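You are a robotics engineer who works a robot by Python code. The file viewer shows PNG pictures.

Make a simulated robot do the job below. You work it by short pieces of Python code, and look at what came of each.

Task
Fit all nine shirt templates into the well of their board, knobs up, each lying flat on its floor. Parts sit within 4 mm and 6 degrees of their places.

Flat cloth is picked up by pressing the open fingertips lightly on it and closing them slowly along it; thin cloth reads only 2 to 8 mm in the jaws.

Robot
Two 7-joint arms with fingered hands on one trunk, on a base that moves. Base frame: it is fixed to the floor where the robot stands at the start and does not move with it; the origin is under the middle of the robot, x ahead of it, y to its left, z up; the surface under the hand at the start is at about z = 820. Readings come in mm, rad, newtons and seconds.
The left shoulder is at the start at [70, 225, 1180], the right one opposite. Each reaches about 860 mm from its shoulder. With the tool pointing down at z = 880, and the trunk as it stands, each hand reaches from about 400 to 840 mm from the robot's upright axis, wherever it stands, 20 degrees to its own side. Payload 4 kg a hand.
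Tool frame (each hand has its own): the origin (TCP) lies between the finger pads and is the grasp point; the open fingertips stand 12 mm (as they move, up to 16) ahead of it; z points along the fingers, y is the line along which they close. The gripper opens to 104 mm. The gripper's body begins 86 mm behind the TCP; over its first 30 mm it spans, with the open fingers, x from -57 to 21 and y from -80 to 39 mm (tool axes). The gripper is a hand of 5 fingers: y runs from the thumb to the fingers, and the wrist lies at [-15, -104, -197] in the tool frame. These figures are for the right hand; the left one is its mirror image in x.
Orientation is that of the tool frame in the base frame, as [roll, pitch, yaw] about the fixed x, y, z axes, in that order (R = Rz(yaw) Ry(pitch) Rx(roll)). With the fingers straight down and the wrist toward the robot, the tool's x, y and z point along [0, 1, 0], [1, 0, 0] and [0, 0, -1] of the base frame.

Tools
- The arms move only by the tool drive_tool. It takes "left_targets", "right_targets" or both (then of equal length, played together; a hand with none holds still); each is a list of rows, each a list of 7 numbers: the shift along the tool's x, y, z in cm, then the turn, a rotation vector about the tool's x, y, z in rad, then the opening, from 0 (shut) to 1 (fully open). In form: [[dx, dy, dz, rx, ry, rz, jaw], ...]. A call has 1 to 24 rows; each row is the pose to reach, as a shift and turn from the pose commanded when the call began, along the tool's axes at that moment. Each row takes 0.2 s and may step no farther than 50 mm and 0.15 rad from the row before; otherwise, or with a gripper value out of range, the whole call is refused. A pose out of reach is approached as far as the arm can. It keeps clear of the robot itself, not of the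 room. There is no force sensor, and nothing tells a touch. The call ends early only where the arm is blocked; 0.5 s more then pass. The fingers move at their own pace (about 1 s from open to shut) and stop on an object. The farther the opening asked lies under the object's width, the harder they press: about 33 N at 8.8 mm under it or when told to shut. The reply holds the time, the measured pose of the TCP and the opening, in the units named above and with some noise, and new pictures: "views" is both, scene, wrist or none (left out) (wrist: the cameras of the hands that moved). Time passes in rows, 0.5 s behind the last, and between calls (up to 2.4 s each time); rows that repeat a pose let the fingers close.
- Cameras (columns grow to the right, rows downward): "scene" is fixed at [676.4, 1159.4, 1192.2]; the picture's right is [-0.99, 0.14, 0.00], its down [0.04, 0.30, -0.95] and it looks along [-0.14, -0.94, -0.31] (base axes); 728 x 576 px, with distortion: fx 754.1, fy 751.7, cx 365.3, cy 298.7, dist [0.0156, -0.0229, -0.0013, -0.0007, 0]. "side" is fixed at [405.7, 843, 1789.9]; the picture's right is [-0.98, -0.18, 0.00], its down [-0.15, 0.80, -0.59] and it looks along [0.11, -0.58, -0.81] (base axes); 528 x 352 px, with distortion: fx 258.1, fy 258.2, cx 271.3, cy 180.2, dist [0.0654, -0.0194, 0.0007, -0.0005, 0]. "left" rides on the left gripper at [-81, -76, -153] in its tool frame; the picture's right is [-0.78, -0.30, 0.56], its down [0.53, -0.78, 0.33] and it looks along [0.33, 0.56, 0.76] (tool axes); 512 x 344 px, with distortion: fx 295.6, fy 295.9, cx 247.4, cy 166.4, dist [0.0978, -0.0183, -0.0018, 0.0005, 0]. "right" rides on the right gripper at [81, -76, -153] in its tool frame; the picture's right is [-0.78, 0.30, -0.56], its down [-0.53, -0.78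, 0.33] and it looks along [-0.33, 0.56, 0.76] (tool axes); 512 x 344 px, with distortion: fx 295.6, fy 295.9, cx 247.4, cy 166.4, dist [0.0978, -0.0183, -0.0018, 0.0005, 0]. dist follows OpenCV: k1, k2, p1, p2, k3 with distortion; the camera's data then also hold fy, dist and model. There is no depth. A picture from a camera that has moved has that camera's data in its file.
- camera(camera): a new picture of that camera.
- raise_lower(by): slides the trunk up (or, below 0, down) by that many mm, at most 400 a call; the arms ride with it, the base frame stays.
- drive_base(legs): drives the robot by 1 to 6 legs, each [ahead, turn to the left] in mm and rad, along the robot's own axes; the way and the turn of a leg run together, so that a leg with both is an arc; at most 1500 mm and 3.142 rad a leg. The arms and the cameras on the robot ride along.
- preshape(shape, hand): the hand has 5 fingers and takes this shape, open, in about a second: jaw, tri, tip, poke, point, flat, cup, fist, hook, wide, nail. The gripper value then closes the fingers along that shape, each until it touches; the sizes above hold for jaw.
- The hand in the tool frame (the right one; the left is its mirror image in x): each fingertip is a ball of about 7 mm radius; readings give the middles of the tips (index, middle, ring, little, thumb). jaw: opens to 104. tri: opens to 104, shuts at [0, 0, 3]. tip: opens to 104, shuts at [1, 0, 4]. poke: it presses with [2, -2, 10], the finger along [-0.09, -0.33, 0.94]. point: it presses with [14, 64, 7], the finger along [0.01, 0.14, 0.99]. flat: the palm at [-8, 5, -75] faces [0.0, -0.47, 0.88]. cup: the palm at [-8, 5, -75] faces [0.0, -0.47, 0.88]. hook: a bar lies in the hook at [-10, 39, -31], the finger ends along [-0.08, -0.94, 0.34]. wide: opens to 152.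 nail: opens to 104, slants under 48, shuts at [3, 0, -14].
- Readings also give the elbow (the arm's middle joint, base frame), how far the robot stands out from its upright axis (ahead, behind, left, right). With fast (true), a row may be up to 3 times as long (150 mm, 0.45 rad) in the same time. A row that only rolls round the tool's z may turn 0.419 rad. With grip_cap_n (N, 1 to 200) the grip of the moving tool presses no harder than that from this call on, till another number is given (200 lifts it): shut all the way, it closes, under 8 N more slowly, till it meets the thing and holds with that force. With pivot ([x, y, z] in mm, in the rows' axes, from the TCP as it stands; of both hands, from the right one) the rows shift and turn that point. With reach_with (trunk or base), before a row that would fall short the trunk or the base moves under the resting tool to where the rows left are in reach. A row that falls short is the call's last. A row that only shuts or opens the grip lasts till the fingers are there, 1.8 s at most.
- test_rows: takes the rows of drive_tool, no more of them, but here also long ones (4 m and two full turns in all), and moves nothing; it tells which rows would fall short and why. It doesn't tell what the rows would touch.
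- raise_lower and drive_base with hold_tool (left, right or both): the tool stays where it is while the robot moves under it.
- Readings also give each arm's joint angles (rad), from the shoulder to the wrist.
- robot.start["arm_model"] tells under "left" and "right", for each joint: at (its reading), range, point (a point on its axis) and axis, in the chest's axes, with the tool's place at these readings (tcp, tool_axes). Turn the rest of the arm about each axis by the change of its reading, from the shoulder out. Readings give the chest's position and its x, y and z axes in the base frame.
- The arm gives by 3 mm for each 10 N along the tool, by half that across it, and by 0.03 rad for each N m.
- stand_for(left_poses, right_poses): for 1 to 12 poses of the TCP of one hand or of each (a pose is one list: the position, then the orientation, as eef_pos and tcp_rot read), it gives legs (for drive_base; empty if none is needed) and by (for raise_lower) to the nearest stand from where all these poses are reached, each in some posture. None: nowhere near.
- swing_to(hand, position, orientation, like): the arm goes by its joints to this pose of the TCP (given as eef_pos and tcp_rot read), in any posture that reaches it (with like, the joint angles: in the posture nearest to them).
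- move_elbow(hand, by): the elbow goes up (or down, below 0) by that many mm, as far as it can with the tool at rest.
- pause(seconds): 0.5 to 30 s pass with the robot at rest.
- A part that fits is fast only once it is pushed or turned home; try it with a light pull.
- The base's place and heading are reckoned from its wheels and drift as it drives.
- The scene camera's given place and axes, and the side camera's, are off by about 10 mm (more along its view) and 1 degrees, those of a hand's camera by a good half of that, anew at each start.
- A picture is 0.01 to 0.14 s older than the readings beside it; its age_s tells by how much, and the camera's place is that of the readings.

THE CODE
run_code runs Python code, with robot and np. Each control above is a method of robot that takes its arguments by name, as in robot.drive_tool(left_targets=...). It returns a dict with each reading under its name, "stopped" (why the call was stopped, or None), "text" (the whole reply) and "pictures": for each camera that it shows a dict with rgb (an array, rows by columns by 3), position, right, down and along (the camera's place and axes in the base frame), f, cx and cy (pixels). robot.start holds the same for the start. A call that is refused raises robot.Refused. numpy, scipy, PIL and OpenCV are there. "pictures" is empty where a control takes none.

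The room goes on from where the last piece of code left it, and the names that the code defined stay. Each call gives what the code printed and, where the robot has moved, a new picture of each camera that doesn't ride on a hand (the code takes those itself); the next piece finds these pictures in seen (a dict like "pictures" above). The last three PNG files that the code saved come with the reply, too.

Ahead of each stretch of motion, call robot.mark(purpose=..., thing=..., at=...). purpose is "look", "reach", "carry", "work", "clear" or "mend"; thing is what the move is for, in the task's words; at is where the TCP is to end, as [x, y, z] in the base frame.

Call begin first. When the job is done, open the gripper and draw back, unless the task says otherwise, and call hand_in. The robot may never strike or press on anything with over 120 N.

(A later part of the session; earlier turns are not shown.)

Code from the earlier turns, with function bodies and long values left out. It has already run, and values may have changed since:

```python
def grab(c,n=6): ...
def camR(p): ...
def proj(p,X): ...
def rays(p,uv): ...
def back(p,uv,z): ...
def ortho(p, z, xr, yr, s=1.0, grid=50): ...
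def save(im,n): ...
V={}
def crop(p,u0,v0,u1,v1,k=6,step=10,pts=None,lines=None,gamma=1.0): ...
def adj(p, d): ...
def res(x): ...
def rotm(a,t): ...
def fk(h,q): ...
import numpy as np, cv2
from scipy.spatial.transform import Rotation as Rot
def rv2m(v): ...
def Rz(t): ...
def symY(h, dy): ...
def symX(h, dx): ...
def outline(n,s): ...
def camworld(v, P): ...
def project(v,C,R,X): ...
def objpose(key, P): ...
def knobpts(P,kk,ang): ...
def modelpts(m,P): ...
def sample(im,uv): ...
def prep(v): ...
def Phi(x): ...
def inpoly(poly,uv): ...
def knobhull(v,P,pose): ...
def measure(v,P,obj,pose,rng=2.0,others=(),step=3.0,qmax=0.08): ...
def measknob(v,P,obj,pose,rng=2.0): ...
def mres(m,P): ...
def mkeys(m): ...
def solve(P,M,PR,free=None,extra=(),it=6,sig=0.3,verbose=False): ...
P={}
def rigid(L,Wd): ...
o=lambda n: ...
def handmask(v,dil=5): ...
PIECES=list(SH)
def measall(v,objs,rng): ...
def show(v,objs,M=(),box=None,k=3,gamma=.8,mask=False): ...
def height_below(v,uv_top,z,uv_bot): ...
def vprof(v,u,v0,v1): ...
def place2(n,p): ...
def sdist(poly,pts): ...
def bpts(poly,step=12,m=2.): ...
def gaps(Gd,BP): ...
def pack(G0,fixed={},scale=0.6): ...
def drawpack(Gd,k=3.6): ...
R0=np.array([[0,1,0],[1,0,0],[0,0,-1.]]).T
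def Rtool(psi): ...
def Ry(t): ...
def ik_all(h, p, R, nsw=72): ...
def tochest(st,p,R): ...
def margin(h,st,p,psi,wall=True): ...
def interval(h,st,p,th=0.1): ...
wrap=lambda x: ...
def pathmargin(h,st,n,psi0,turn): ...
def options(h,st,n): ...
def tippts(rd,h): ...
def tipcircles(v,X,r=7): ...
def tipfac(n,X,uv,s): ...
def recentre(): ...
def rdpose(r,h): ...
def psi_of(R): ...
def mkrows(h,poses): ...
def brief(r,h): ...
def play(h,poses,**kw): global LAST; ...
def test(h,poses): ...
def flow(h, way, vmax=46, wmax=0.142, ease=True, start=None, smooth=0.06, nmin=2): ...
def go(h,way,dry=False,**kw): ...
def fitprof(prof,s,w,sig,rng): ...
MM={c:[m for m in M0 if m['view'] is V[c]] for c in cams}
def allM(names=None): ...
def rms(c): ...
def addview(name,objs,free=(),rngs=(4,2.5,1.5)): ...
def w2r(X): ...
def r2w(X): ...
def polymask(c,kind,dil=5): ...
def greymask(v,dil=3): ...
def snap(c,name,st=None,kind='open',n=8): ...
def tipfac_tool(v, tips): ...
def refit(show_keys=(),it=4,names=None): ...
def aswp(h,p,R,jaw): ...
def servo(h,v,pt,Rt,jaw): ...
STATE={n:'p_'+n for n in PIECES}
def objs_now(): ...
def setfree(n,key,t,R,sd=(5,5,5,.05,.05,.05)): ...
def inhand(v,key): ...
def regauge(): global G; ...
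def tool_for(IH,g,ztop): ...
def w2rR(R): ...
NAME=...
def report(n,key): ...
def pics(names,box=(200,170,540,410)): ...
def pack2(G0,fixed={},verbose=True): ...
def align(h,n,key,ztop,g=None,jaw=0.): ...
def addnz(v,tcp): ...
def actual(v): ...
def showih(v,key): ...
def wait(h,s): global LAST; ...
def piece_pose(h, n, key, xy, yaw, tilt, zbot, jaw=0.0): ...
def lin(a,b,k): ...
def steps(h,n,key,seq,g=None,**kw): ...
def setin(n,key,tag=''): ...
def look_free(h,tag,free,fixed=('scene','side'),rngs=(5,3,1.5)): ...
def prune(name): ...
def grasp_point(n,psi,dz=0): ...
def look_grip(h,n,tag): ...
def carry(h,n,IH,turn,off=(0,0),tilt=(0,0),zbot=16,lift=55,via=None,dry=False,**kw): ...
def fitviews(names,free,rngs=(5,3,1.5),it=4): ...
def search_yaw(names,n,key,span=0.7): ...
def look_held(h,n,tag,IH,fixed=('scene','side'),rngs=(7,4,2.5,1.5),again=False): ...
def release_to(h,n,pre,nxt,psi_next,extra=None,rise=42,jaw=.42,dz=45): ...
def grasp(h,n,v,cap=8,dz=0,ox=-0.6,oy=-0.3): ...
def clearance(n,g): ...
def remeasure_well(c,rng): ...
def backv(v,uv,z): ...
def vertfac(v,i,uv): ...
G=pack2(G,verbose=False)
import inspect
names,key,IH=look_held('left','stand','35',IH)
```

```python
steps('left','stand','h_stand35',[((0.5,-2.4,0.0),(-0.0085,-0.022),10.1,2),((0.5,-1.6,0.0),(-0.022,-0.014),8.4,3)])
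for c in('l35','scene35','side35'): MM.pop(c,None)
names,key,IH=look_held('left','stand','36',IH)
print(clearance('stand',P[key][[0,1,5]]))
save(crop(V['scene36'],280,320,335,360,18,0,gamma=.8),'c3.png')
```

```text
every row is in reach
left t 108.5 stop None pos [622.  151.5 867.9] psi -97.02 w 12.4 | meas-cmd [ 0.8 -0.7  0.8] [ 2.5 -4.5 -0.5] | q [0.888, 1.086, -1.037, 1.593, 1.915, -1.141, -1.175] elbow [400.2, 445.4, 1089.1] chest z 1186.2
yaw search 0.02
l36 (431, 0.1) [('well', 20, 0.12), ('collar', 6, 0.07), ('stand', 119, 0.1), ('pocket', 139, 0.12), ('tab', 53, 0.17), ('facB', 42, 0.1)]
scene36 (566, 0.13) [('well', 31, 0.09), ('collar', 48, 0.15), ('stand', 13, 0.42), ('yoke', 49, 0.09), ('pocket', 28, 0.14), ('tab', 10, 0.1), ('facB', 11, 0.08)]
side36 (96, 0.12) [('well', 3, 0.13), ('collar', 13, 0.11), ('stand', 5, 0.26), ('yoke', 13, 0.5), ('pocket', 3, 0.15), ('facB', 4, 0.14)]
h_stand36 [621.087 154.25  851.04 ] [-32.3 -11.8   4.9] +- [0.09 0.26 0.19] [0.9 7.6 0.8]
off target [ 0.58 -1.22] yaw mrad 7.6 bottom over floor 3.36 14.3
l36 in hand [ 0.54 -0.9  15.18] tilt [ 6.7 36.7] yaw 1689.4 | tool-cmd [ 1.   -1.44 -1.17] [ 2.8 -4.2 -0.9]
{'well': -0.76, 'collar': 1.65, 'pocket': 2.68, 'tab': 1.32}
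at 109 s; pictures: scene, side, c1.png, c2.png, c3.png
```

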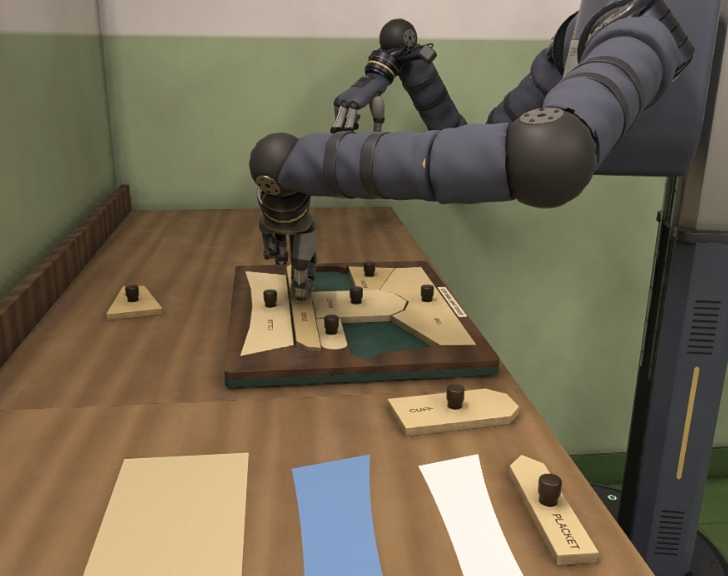

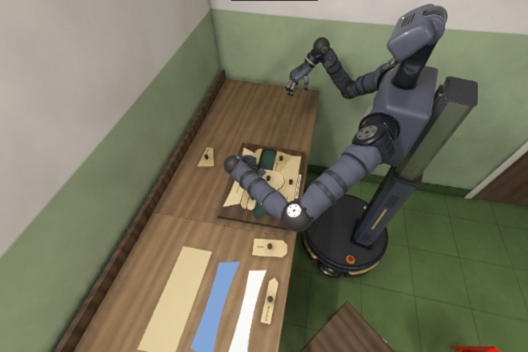

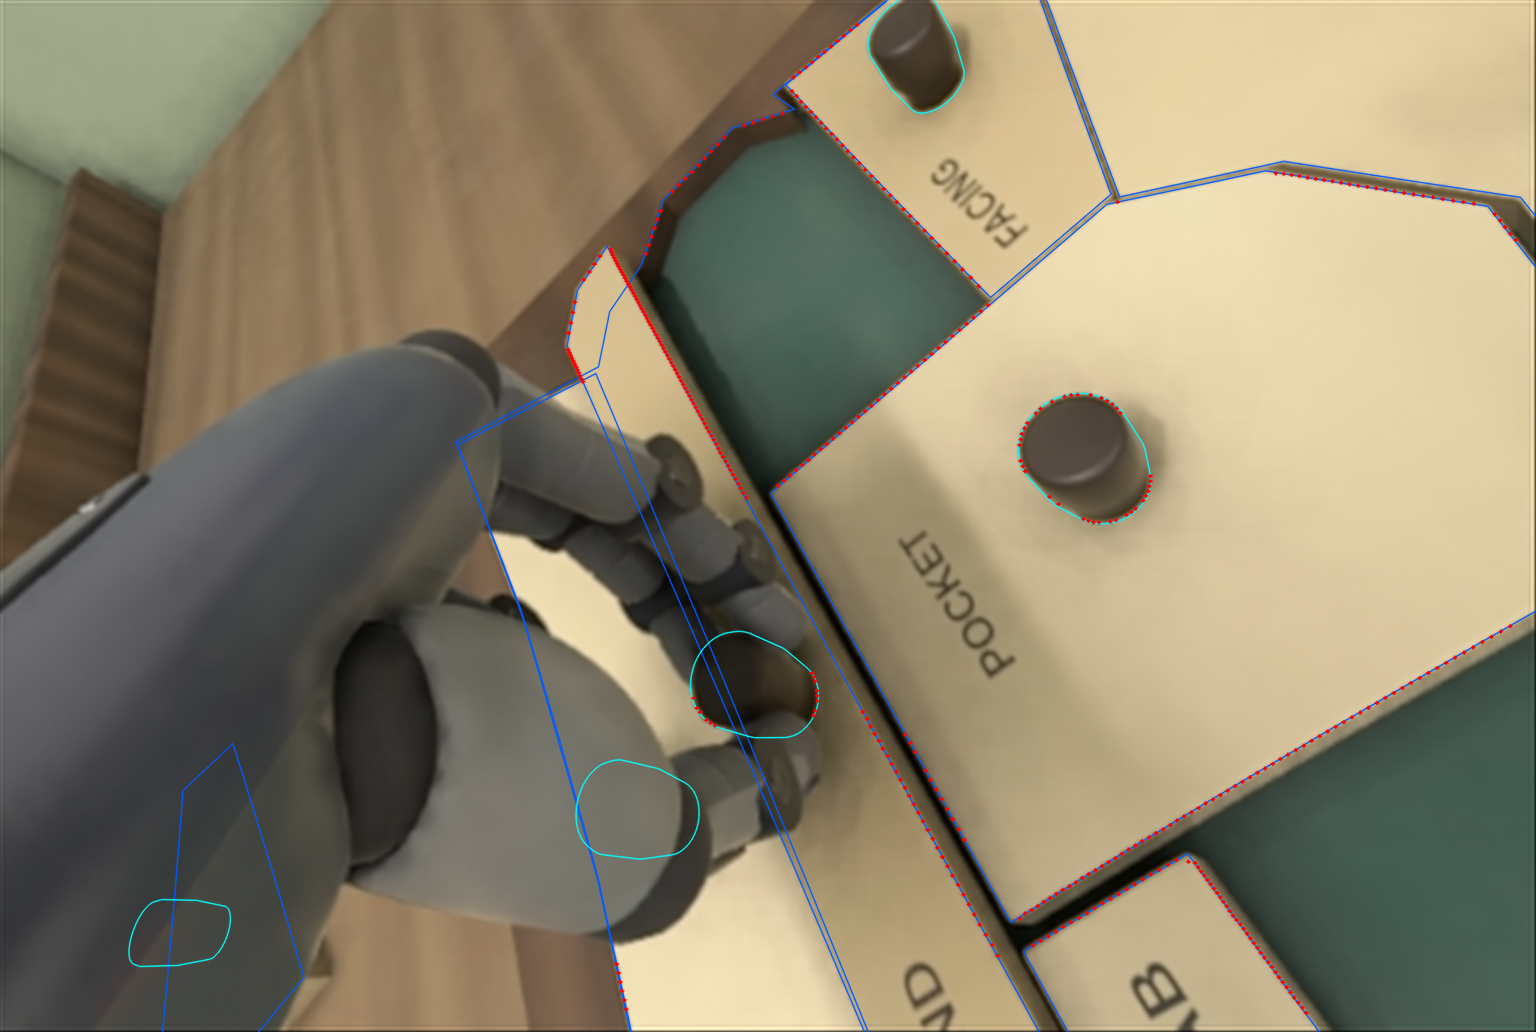

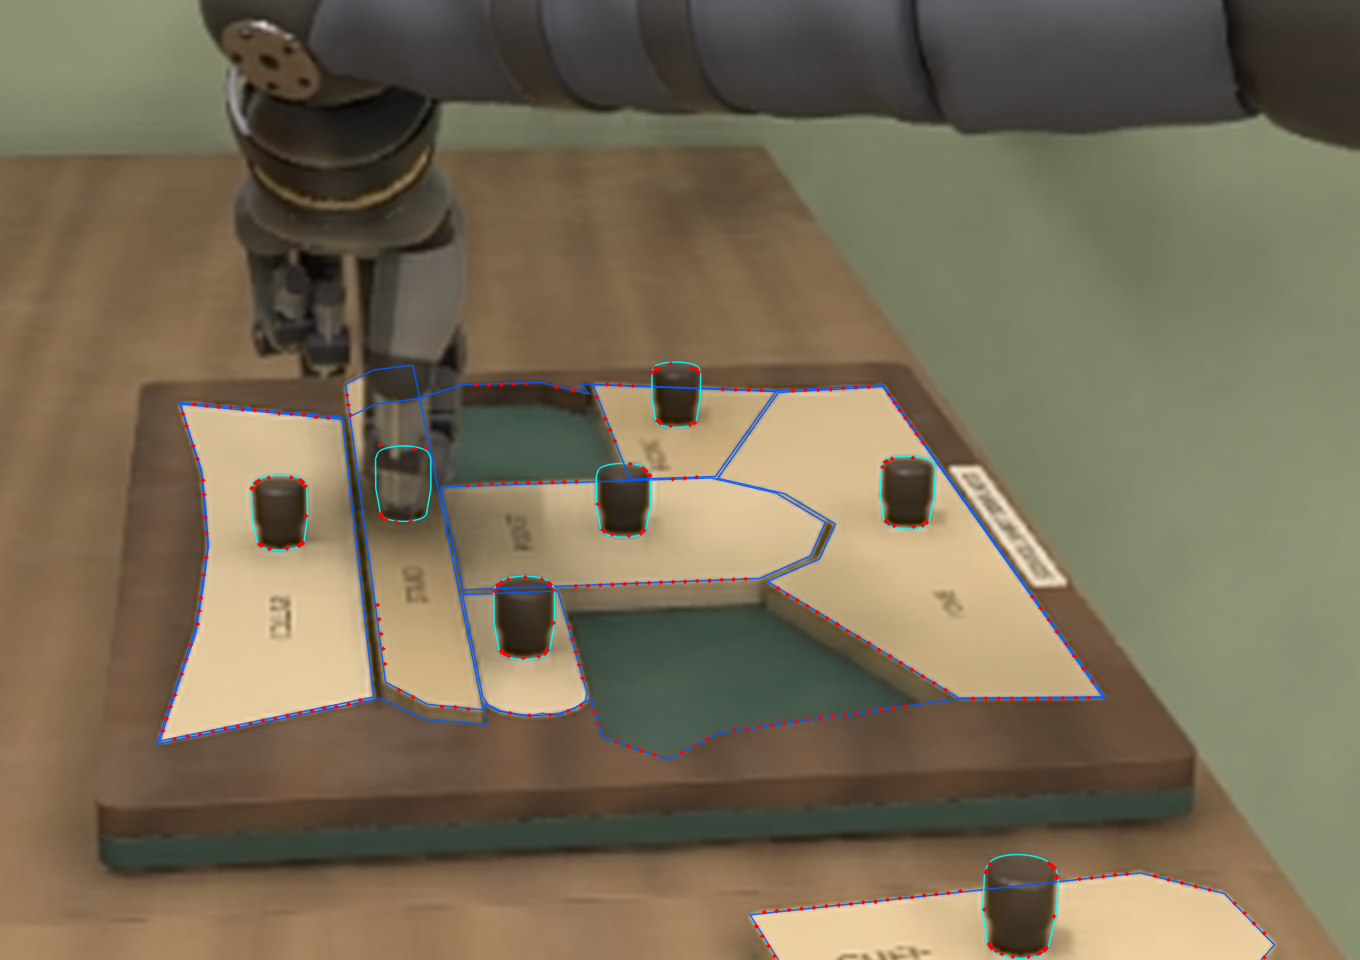

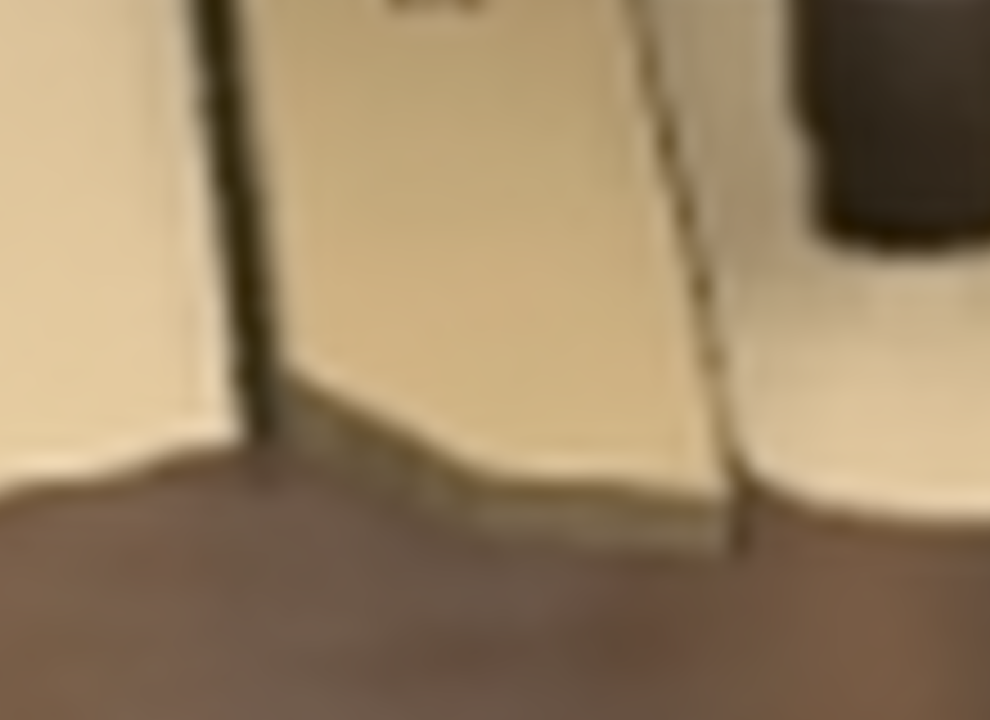

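```python
robot.mark(purpose='carry',thing=NAME['stand'],at=[622,155,858])
steps('left','stand','h_stand36',[((0.3,1.0,-0.003),(-0.030,-0.010),8.0,2),((0.3,0.9,-0.003),(-0.012,-0.004),3.5,3),((0.2,0.5,-0.002),(0.0,0.0),-0.2,2)])
for c in('l36','scene36','side36'): MM.pop(c,None)
names,key,IH=look_held('left','stand','37',IH)
print(clearance('stand',P[key][[0,1,5]]))
save(crop(V['scene37'],280,320,335,360,18,0,gamma=.8),'c3.png')
```

```text
every row is in reach
left t 110.2 stop None pos [620.9 153.9 858.2] psi -97.66 w 12.4 | meas-cmd [-0.2  0.5  0.2] [ 1.  -1.7 -3. ] | q [0.892, 1.066, -1.051, 1.573, 1.89, -1.162, -1.171] elbow [403.5, 443.6, 1084.0] chest z 1186.2
yaw search 0.02
l37 (446, 0.13) [('well', 20, 0.12), ('collar', 22, 0.44), ('stand', 95, 0.12), ('yoke', 1, 1.0), ('pocket', 163, 0.22), ('tab', 55, 0.13), ('facB', 38, 0.18)]
scene37 (586, 0.13) [('well', 31, 0.08), ('collar', 65, 0.16), ('stand', 12, 0.49), ('yoke', 49, 0.09), ('pocket', 30, 0.17), ('tab', 14, 0.15), ('facB', 11, 0.08)]
side37 (98, 0.12) [('well', 5, 0.08), ('collar', 13, 0.11), ('stand', 4, 0.1), ('yoke', 13, 0.49), ('pocket', 3, 0.17), ('tab', 1, 0.54), ('facB', 4, 0.15)]
h_stand37 [619.974 156.758 842.158] [0.  0.4 2.9] +- [0.09 0.25 0.18] [0.9 5.7 0.8]
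off target [-0.53  1.29] yaw mrad 5.6 bottom over floor 0.09 0.11
l37 in hand [ 0.3  -1.07 15.06] tilt [ 9.  40.5] yaw 1698.1 | tool-cmd [ 0.51 -0.77 -1.04] [-0.7 -1.  -2.2]
{'well': -0.27, 'collar': 3.05, 'pocket': 1.69, 'tab': 0.51}
at 110 s; pictures: scene, side, c1.png, c2.png, c3.png
```

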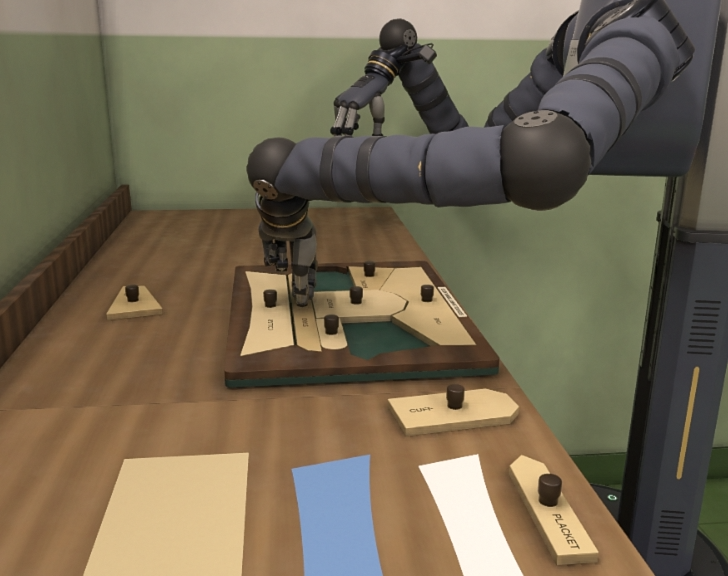

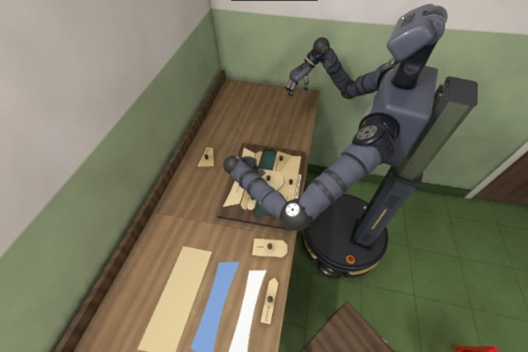

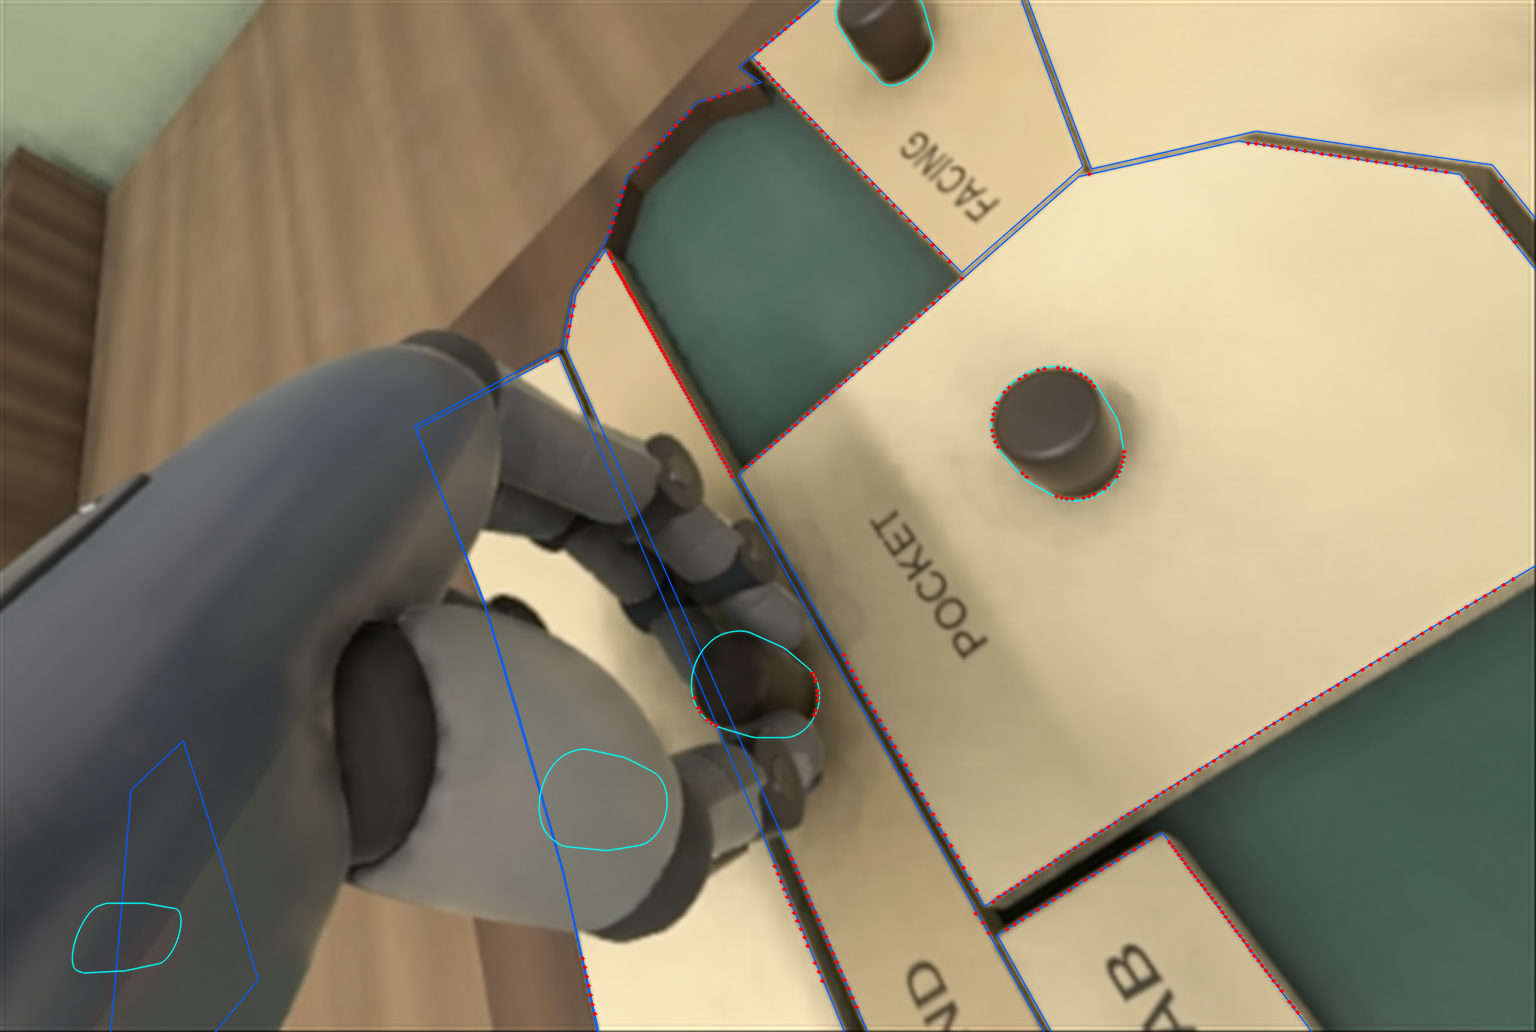

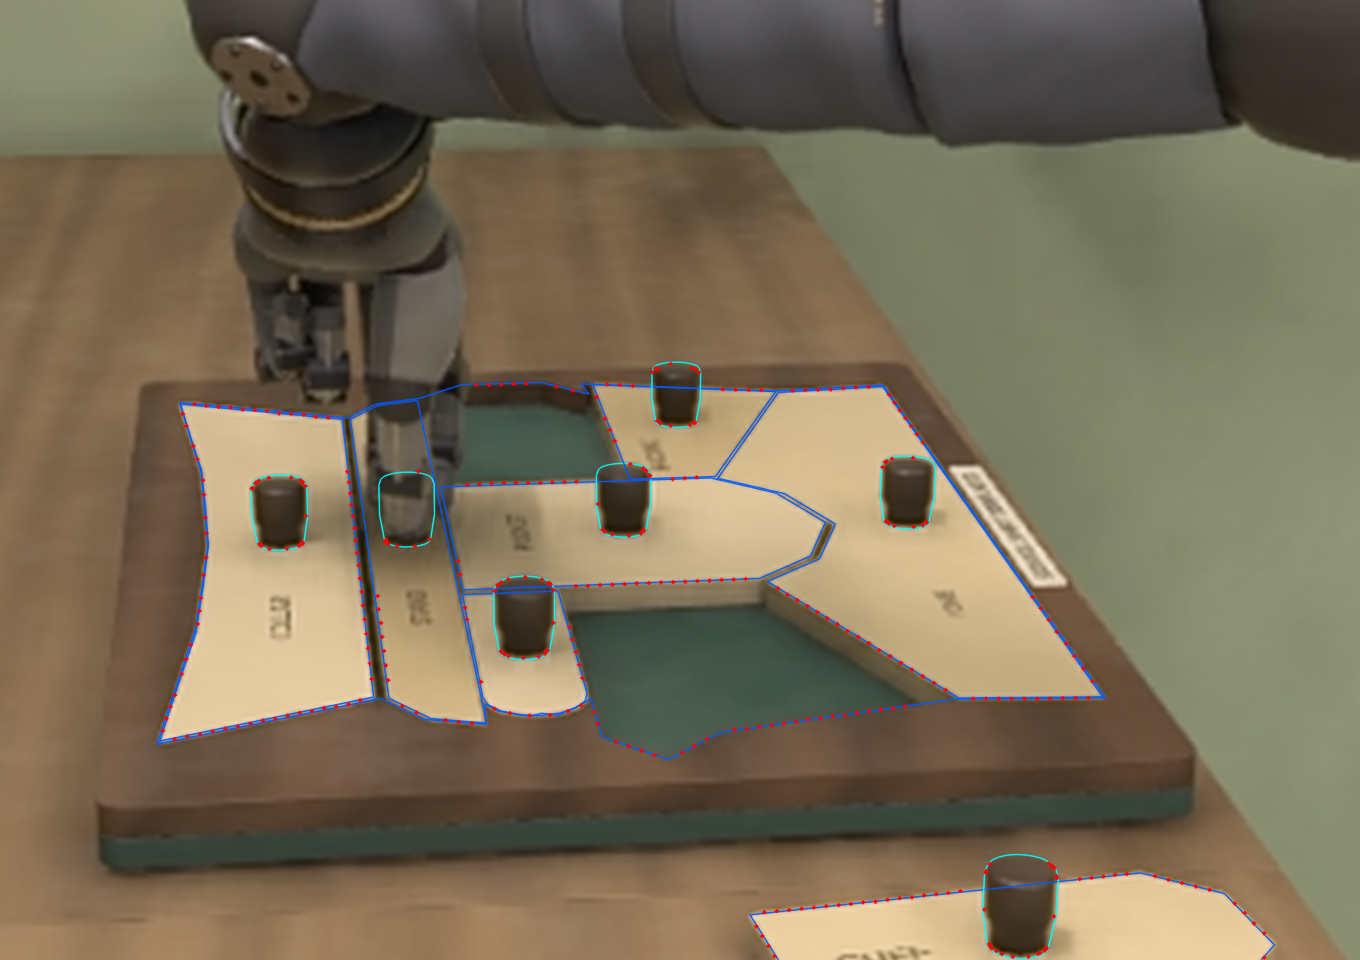

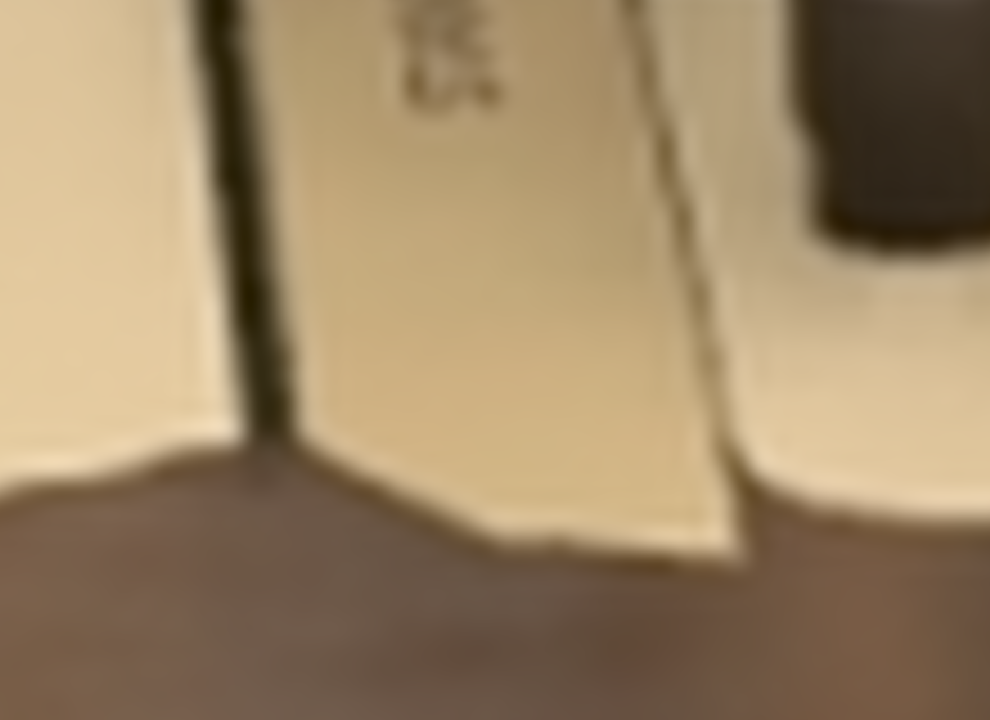

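```python
for c in('l37','scene37','side37'): MM.pop(c,None)
r=release_to('left','stand',[], 'facA', np.radians(-40))
setin('stand','h_stand37')
names=look_free('left','38',['p_stand_in','p_facA','p_collar_in','p_tab_in','p_pocket_in'])
pics(names)
for n in PIECES:
    if '_in' in STATE[n]: print(n,(P[STATE[n]][:2]-G[n][:2]).round(2),round(1000*wrap(P[STATE[n]][2]-G[n][2]),1))
```

```text
left t 111.7 stop None pos [620.9 153.8 858.1] psi -97.54 w 31.4 | meas-cmd [-0.2  0.4  0.1] [-0.9 -1.4 -1. ] | q [0.892, 1.066, -1.051, 1.573, 1.892, -1.162, -1.169] elbow [403.5, 443.6, 1084.0] chest z 1186.2
9 rows
every row is in reach
left t 114.0 stop None pos [864.5  70.9 891.5] psi -40.04 w 43.5 | meas-cmd [ 0.5  0.3 -1.6] [-3.4  2.1 -0.7] | q [1.276, 0.494, -1.173, 0.75, 1.391, -0.927, -0.297] elbow [508.1, 271.9, 1102.6] chest z 1184.0
l38 (158, 0.15) [('facA', 121, 0.13)]
scene38 (621, 0.12) [('well', 33, 0.1), ('collar', 65, 0.14), ('stand', 23, 0.24), ('yoke', 48, 0.11), ('pocket', 34, 0.09), ('tab', 15, 0.15), ('facB', 11, 0.08)]
side38 (92, 0.11) [('well', 6, 0.1), ('collar', 11, 0.1), ('yoke', 14, 0.17), ('pocket', 5, 0.25), ('tab', 2, 0.38)]
p_stand_in [619.498 156.784   0.004] [] +- [0.14 0.46 0.  ] []
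p_facA [862.648  77.006  -0.007] [] +- [0.13 0.36 0.  ] []
p_collar_in [664.16  155.43   -0.002] [] +- [0.09 0.31 0.  ] []
p_tab_in [588.936 266.88   -0.005] [] +- [0.13 0.39 0.01] []
p_pocket_in [543.252 154.172   0.002] [] +- [0.2  0.32 0.01] []
collar [1.33 0.21] 1.1
stand [-1.01  1.32] 7.2
yoke [-0.97  0.74] -0.6
pocket [-0.32 -1.3 ] 2.8
tab [-0.01  1.44] -1.3
facB [-2.36 -0.61] -1.4
at 114 s; pictures: scene, side, c1.png, c2.png
```

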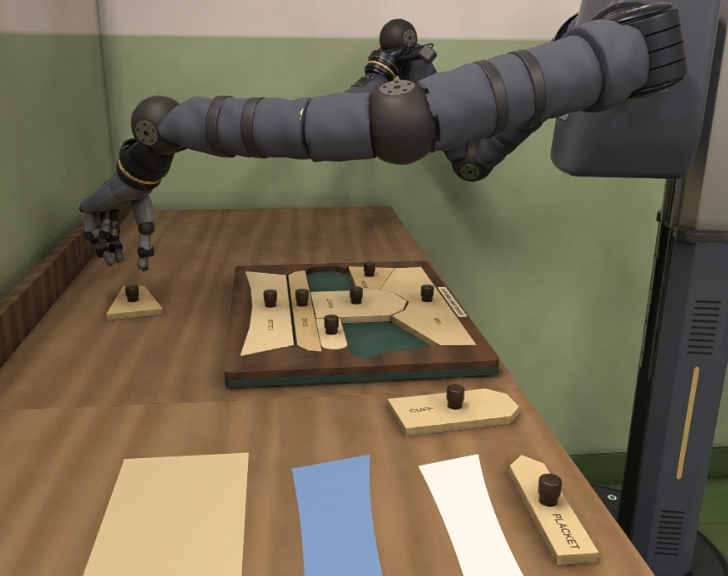

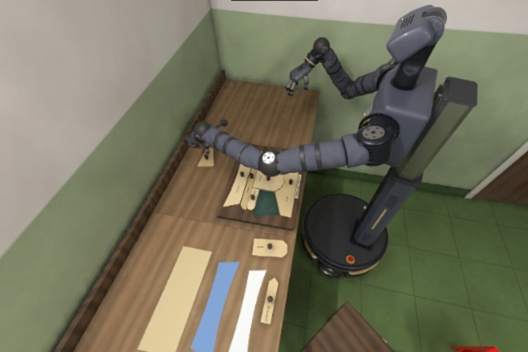

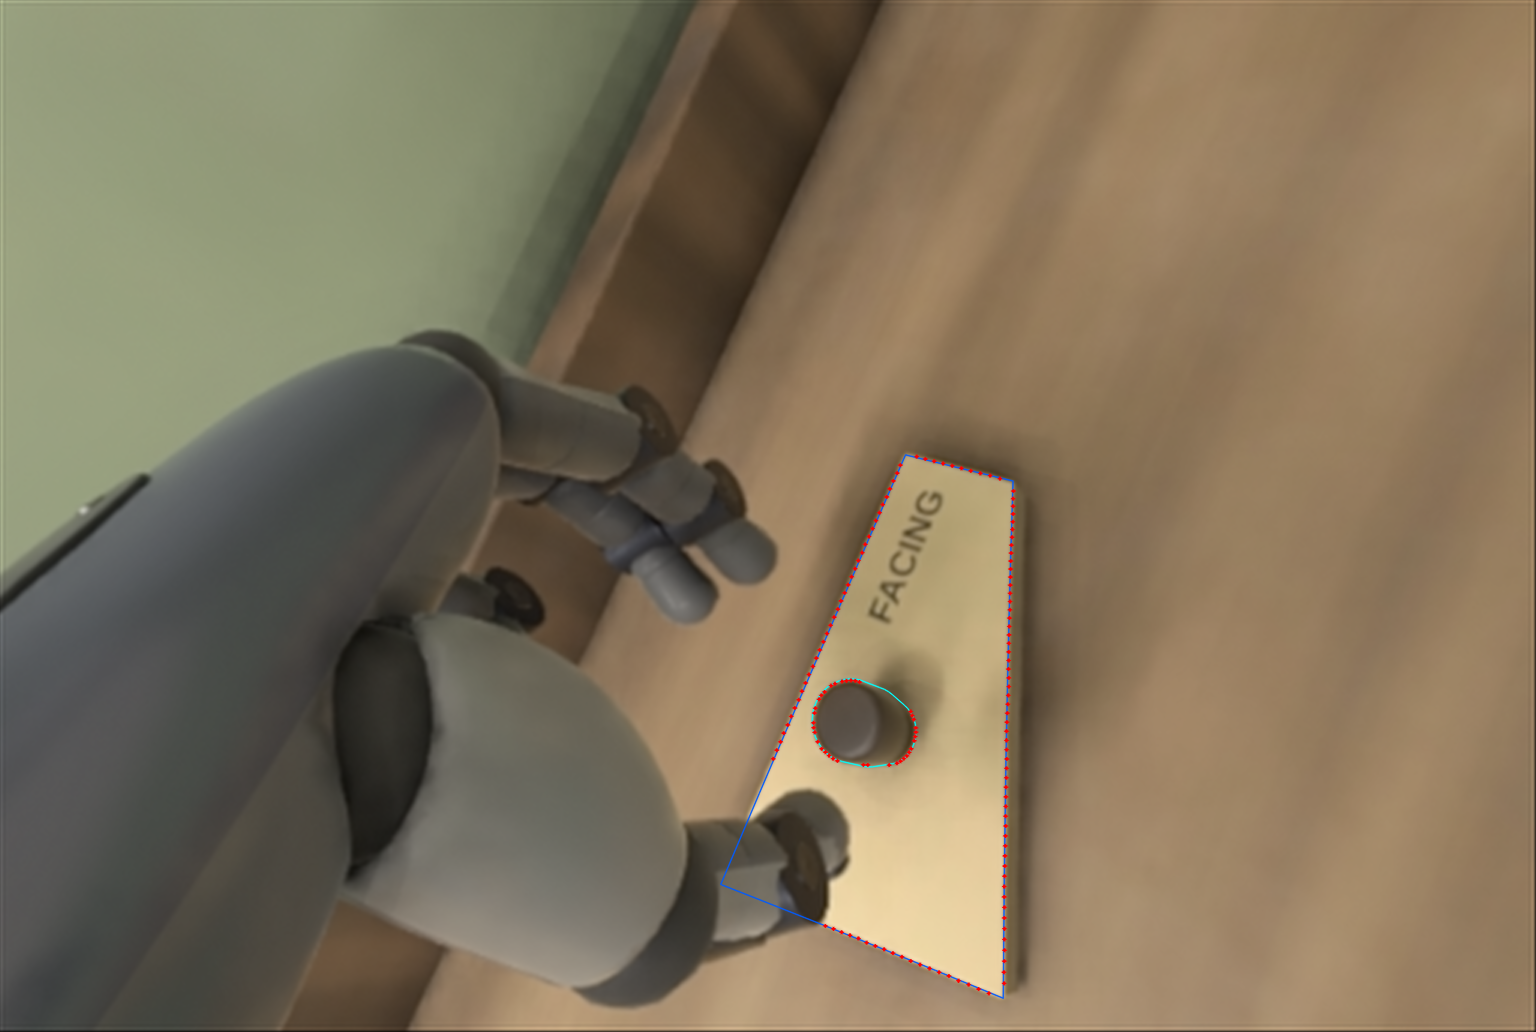

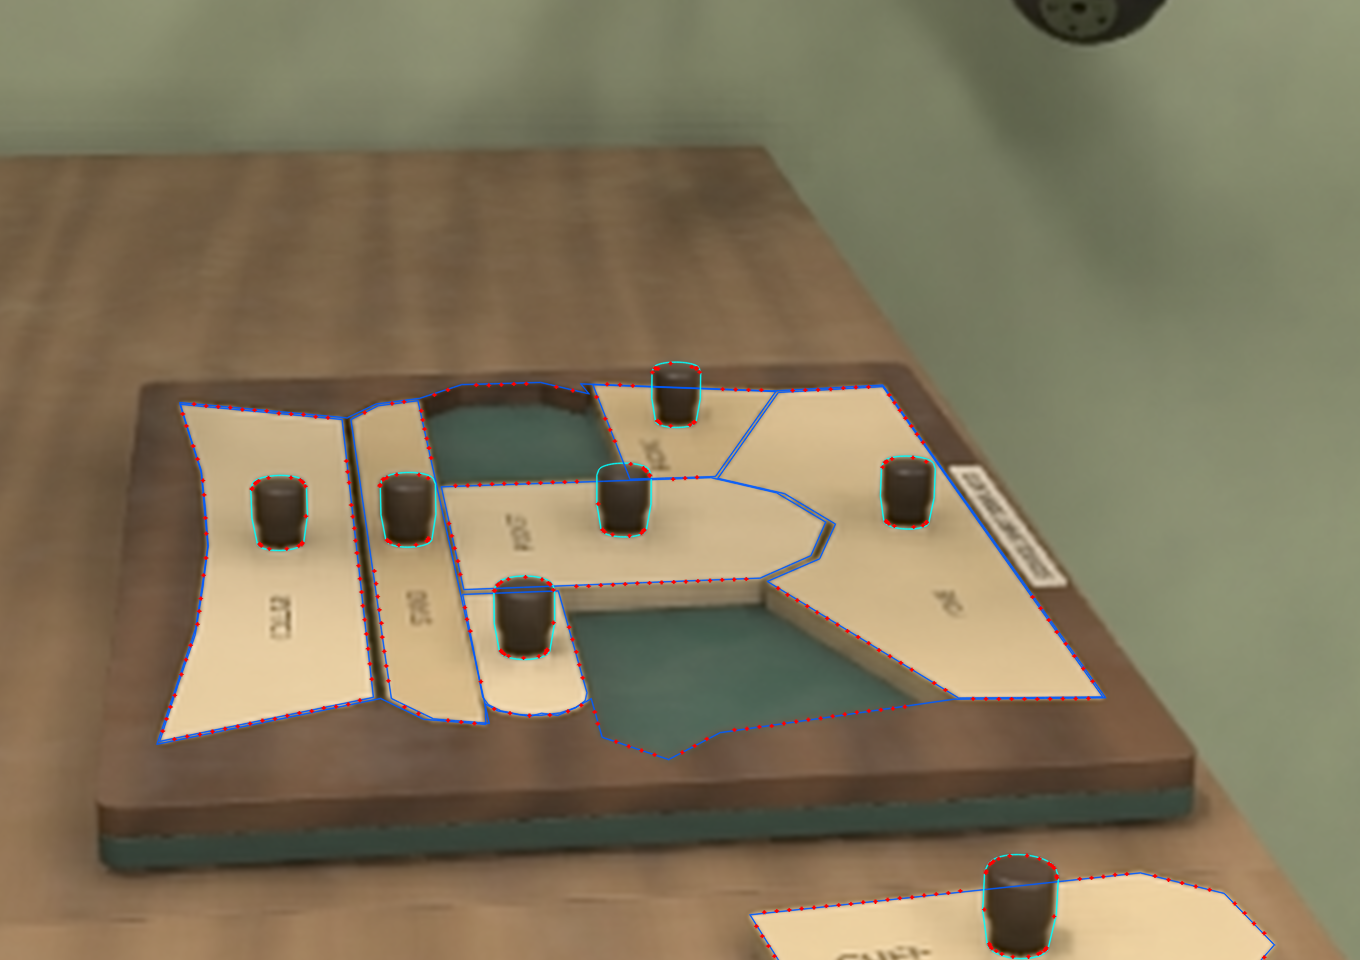

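```python
print(list(MM))
prune('scene38'); prune('side38')
```

```text
['scene0', 'side0', 'left0', 'right0', 'right1', 'left1', 'side1', 'r2', 'r3', 'r4', 'scene4', 'r6', 'scene6', 'r7', 'scene7', 'r8', 'r9', 'r13', 'r14', 'scene14', 'side14', 'r15', 'r16', 'r17', 'r18', 'r19', 'r20', 'scene20', 'r21', 'r22', 'scene22', 'side22', 'r23', 'r26', 'scene26', 'side26', 'l27', 'r27', 'l28', 'scene28', 'l29', 'l30', 'scene30', 'l38', 'scene38', 'side38']
at 114 s; pictures: none, as the robot has not moved
```

```python
sd=refit(['p_facA','s_facA','p_stand_in','p_pocket_in','p_tab_in','p_well','H'],it=3)
G=pack2(G)
def offs():
    for n in PIECES:
        if '_in' in STATE[n]: print(n,(P[STATE[n]][:2]-G[n][:2]).round(2),round(1000*wrap(P[STATE[n]][2]-G[n][2]),1))
offs()
print(clearance('facA',G['facA']))
print(clearance('placket',G['placket']),clearance('cuff',G['cuff']))
```

```text
p_facA [862.654  76.596  -0.007] +- [0.5  0.71 0.02]
s_facA [ 26.531 -71.073  27.663  54.974 -46.55   38.023  -5.928 -71.019] +- [1.32 0.56 1.03 0.57 0.72 0.87 1.32 0.29]
p_stand_in [619.514 156.773   0.005] +- [0.44 0.77 0.  ]
p_pocket_in [543.422 154.432   0.002] +- [0.41 0.6  0.  ]
p_tab_in [588.965 267.017  -0.004] +- [0.48 0.63 0.  ]
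p_well [557.075 155.502   0.002] +- [0.61 0.78 0.  ]
H [820.798   9.186 832.816 842.03 ] +- [0.36 0.08 0.36 0.35]
gaps [1.489 2.044]
collar [662.8207, 155.2793, -0.0033] {'well': (1.3, 1.5), 'stand': (2.0, 2.1)}
stand [620.5386, 155.4579, -0.0026] {'well': (1.4, 1.5), 'collar': (2.0, 2.1), 'pocket': (2.1, 2.2), 'cuff': (2.0, 2.0), 'tab': (1.9, 2.0)}
yoke [442.462, 155.9923, -0.0022] {'well': (1.2, 1.5), 'pocket': (1.9, 2.2), 'facA': (1.9, 2.0), 'facB': (2.0, 2.0)}
pocket [543.5783, 155.5274, -0.0011] {'stand': (2.1, 2.2), 'yoke': (1.9, 2.2), 'cuff': (2.0, 2.0), 'placket': (1.9, 1.9), 'tab': (2.0, 2.1), 'facA': (1.8, 1.9), 'facB': (2.0, 2.0)}
cuff [571.3564, 34.6344, -0.0018] {'well': (1.3, 1.4), 'stand': (2.0, 2.0), 'pocket': (2.0, 2.0), 'facB': (2.0, 2.0)}
placket [554.908, 280.6413, -0.0014] {'well': (1.2, 1.4), 'pocket': (1.9, 1.9), 'tab': (1.9, 2.0), 'facA': (1.9, 2.0)}
tab [588.9529, 265.4609, -0.0033] {'well': (0.8, 1.5), 'stand': (1.9, 2.0), 'pocket': (2.0, 2.1), 'placket': (1.9, 2.0)}
facA [509.9309, 283.4922, 0.0065] {'well': (1.4, 1.4), 'yoke': (1.9, 2.0), 'pocket': (1.8, 1.9), 'placket': (1.9, 2.0)}
facB [509.1956, 27.7782, -0.0056] {'well': (1.4, 1.5), 'yoke': (2.0, 2.0), 'pocket': (2.0, 2.0), 'cuff': (2.0, 2.0)}
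collar [ 1.23 -0.04] 0.9
stand [-1.02  1.32] 7.2
yoke [-0.97  0.73] -0.6
pocket [-0.16 -1.1 ] 3.1
tab [0.01 1.56] -0.5
facB [-2.38 -0.63] -1.3
{'well': 1.37, 'yoke': 2.43, 'pocket': 3.02}
{'well': 1.14, 'pocket': 2.88, 'tab': 1.9} {'well': 1.27, 'stand': 1.46, 'pocket': 0.84, 'facB': 4.37}
at 114 s; pictures: none, as the robot has not moved
```

```python
r=grasp('left','facA',V['l38'],cap=8,ox=0.,oy=0.)
IH=look_grip('left','facA','39')
```

```text
shift [ -1.5   1.2 -44.4]
every row is in reach
left t 116.6 stop None pos [863.1  72.  848.6] psi -40.04 w 11.5 | meas-cmd [ 0.7  0.2 -0. ] [-3.6  2.3 -0.7] | q [1.211, 0.461, -1.155, 0.682, 1.393, -0.857, -0.36] elbow [504.9, 261.6, 1082.9] chest z 1184.0
[[-7.7, 12.4, 4.0], [8.3, 11.1, 4.5], [24.0, -7.0, -57.9], [36.5, -8.0, -64.2], [-0.7, -17.1, 2.4]]
l39 (134, 0.11) [('facA', 120, 0.12)]
h_facA39 [861.051  77.054 829.178] [-2.5 -4.3 -3.4] +- [0.89 0.89 0.82] [5.2 5.2 3.4]
moved [-1.603  0.459] z -0.8058704288815637 yaw 0.003404261665424624
l39 in hand [-0.22 -1.62 18.8 ] tilt [ 1.8 -2.2] yaw 688.8 | tool-cmd [ 0.86 -0.91 -1.11] [-4.   0.1 -2. ]
at 117 s; pictures: scene, side, c1.png
```

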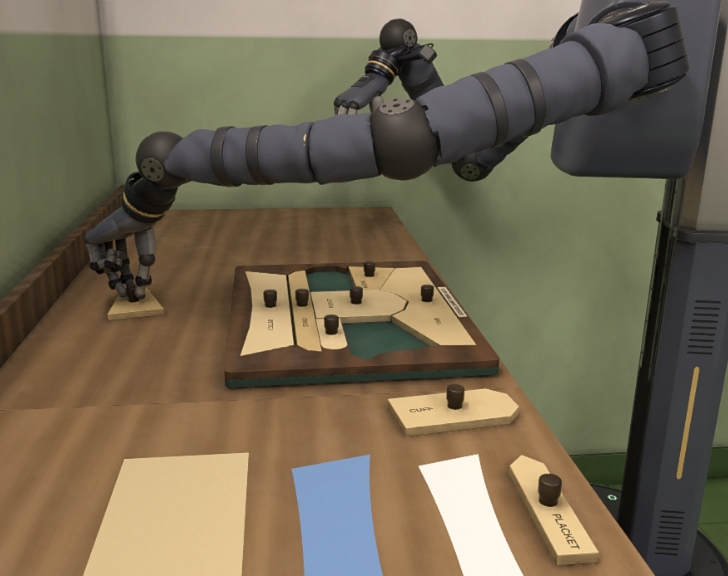

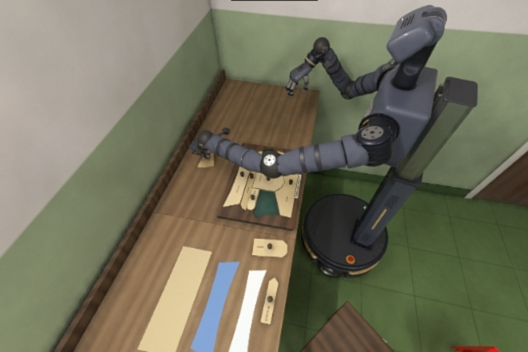

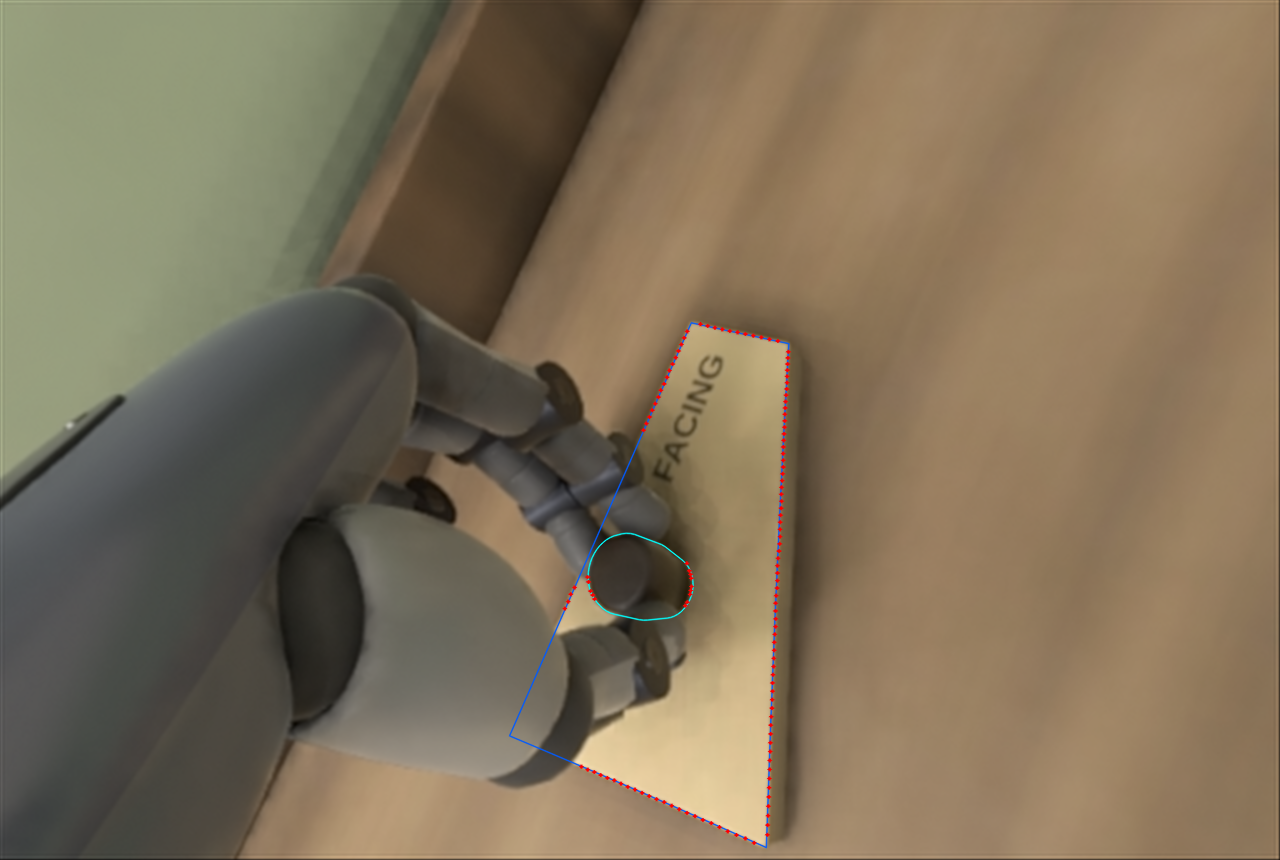

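```python
print(clearance('facA',G['facA']+[9,0,0]))
r=carry('left','facA',IH,0.01,off=(9,0),zbot=13.5,lift=60)
names,key,IH=look_held('left','facA','40',IH)
print(clearance('facA',P[key][[0,1,5]]))
```

```text
{'well': 3.44, 'pocket': 3.0}
14 rows
every row is in reach
left t 119.9 stop None pos [523.7 278.3 873. ] psi -39.35 w 11.3 | meas-cmd [ 0.8 -1.7 -0.9] [4.2 0.7 3.4] | q [0.916, 1.77, -1.438, 2.225, 1.218, -0.459, 0.182] elbow [243.3, 536.2, 1220.9] chest z 1187.5
yaw search 0.068
l40 (455, 0.16) [('collar', 28, 0.09), ('stand', 2, 0.6), ('yoke', 145, 0.15), ('pocket', 43, 0.62), ('tab', 19, 0.15), ('facA', 109, 0.17)]
scene40 (520, 0.13) [('well', 19, 0.09), ('collar', 64, 0.15), ('stand', 23, 0.23), ('yoke', 31, 0.18), ('pocket', 19, 0.15), ('tab', 14, 0.14), ('facA', 26, 0.16), ('facB', 2, 0.06)]
side40 (100, 0.13) [('well', 3, 0.08), ('collar', 16, 0.1), ('stand', 6, 0.13), ('yoke', 14, 0.39), ('pocket', 5, 0.16), ('tab', 1, 0.53), ('facA', 7, 0.56), ('facB', 4, 0.14)]
h_facA40 [520.32  282.492 854.787] [ 4.6 12.1 73.3] +- [0.09 0.08 0.12] [3.2 3.9 1.9]
off target [10.39 -1.  ] yaw mrad 66.8 bottom over floor 12.09 13.54
l40 in hand [-0.23 -1.83 17.91] tilt [-5.3  9.3] yaw 754.7 | tool-cmd [ 1.52 -1.18 -1.6 ] [ 2.9 -1.3  0.9]
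{'well': 2.7, 'pocket': 1.78}
at 120 s; pictures: scene, side, c1.png, c2.png
```

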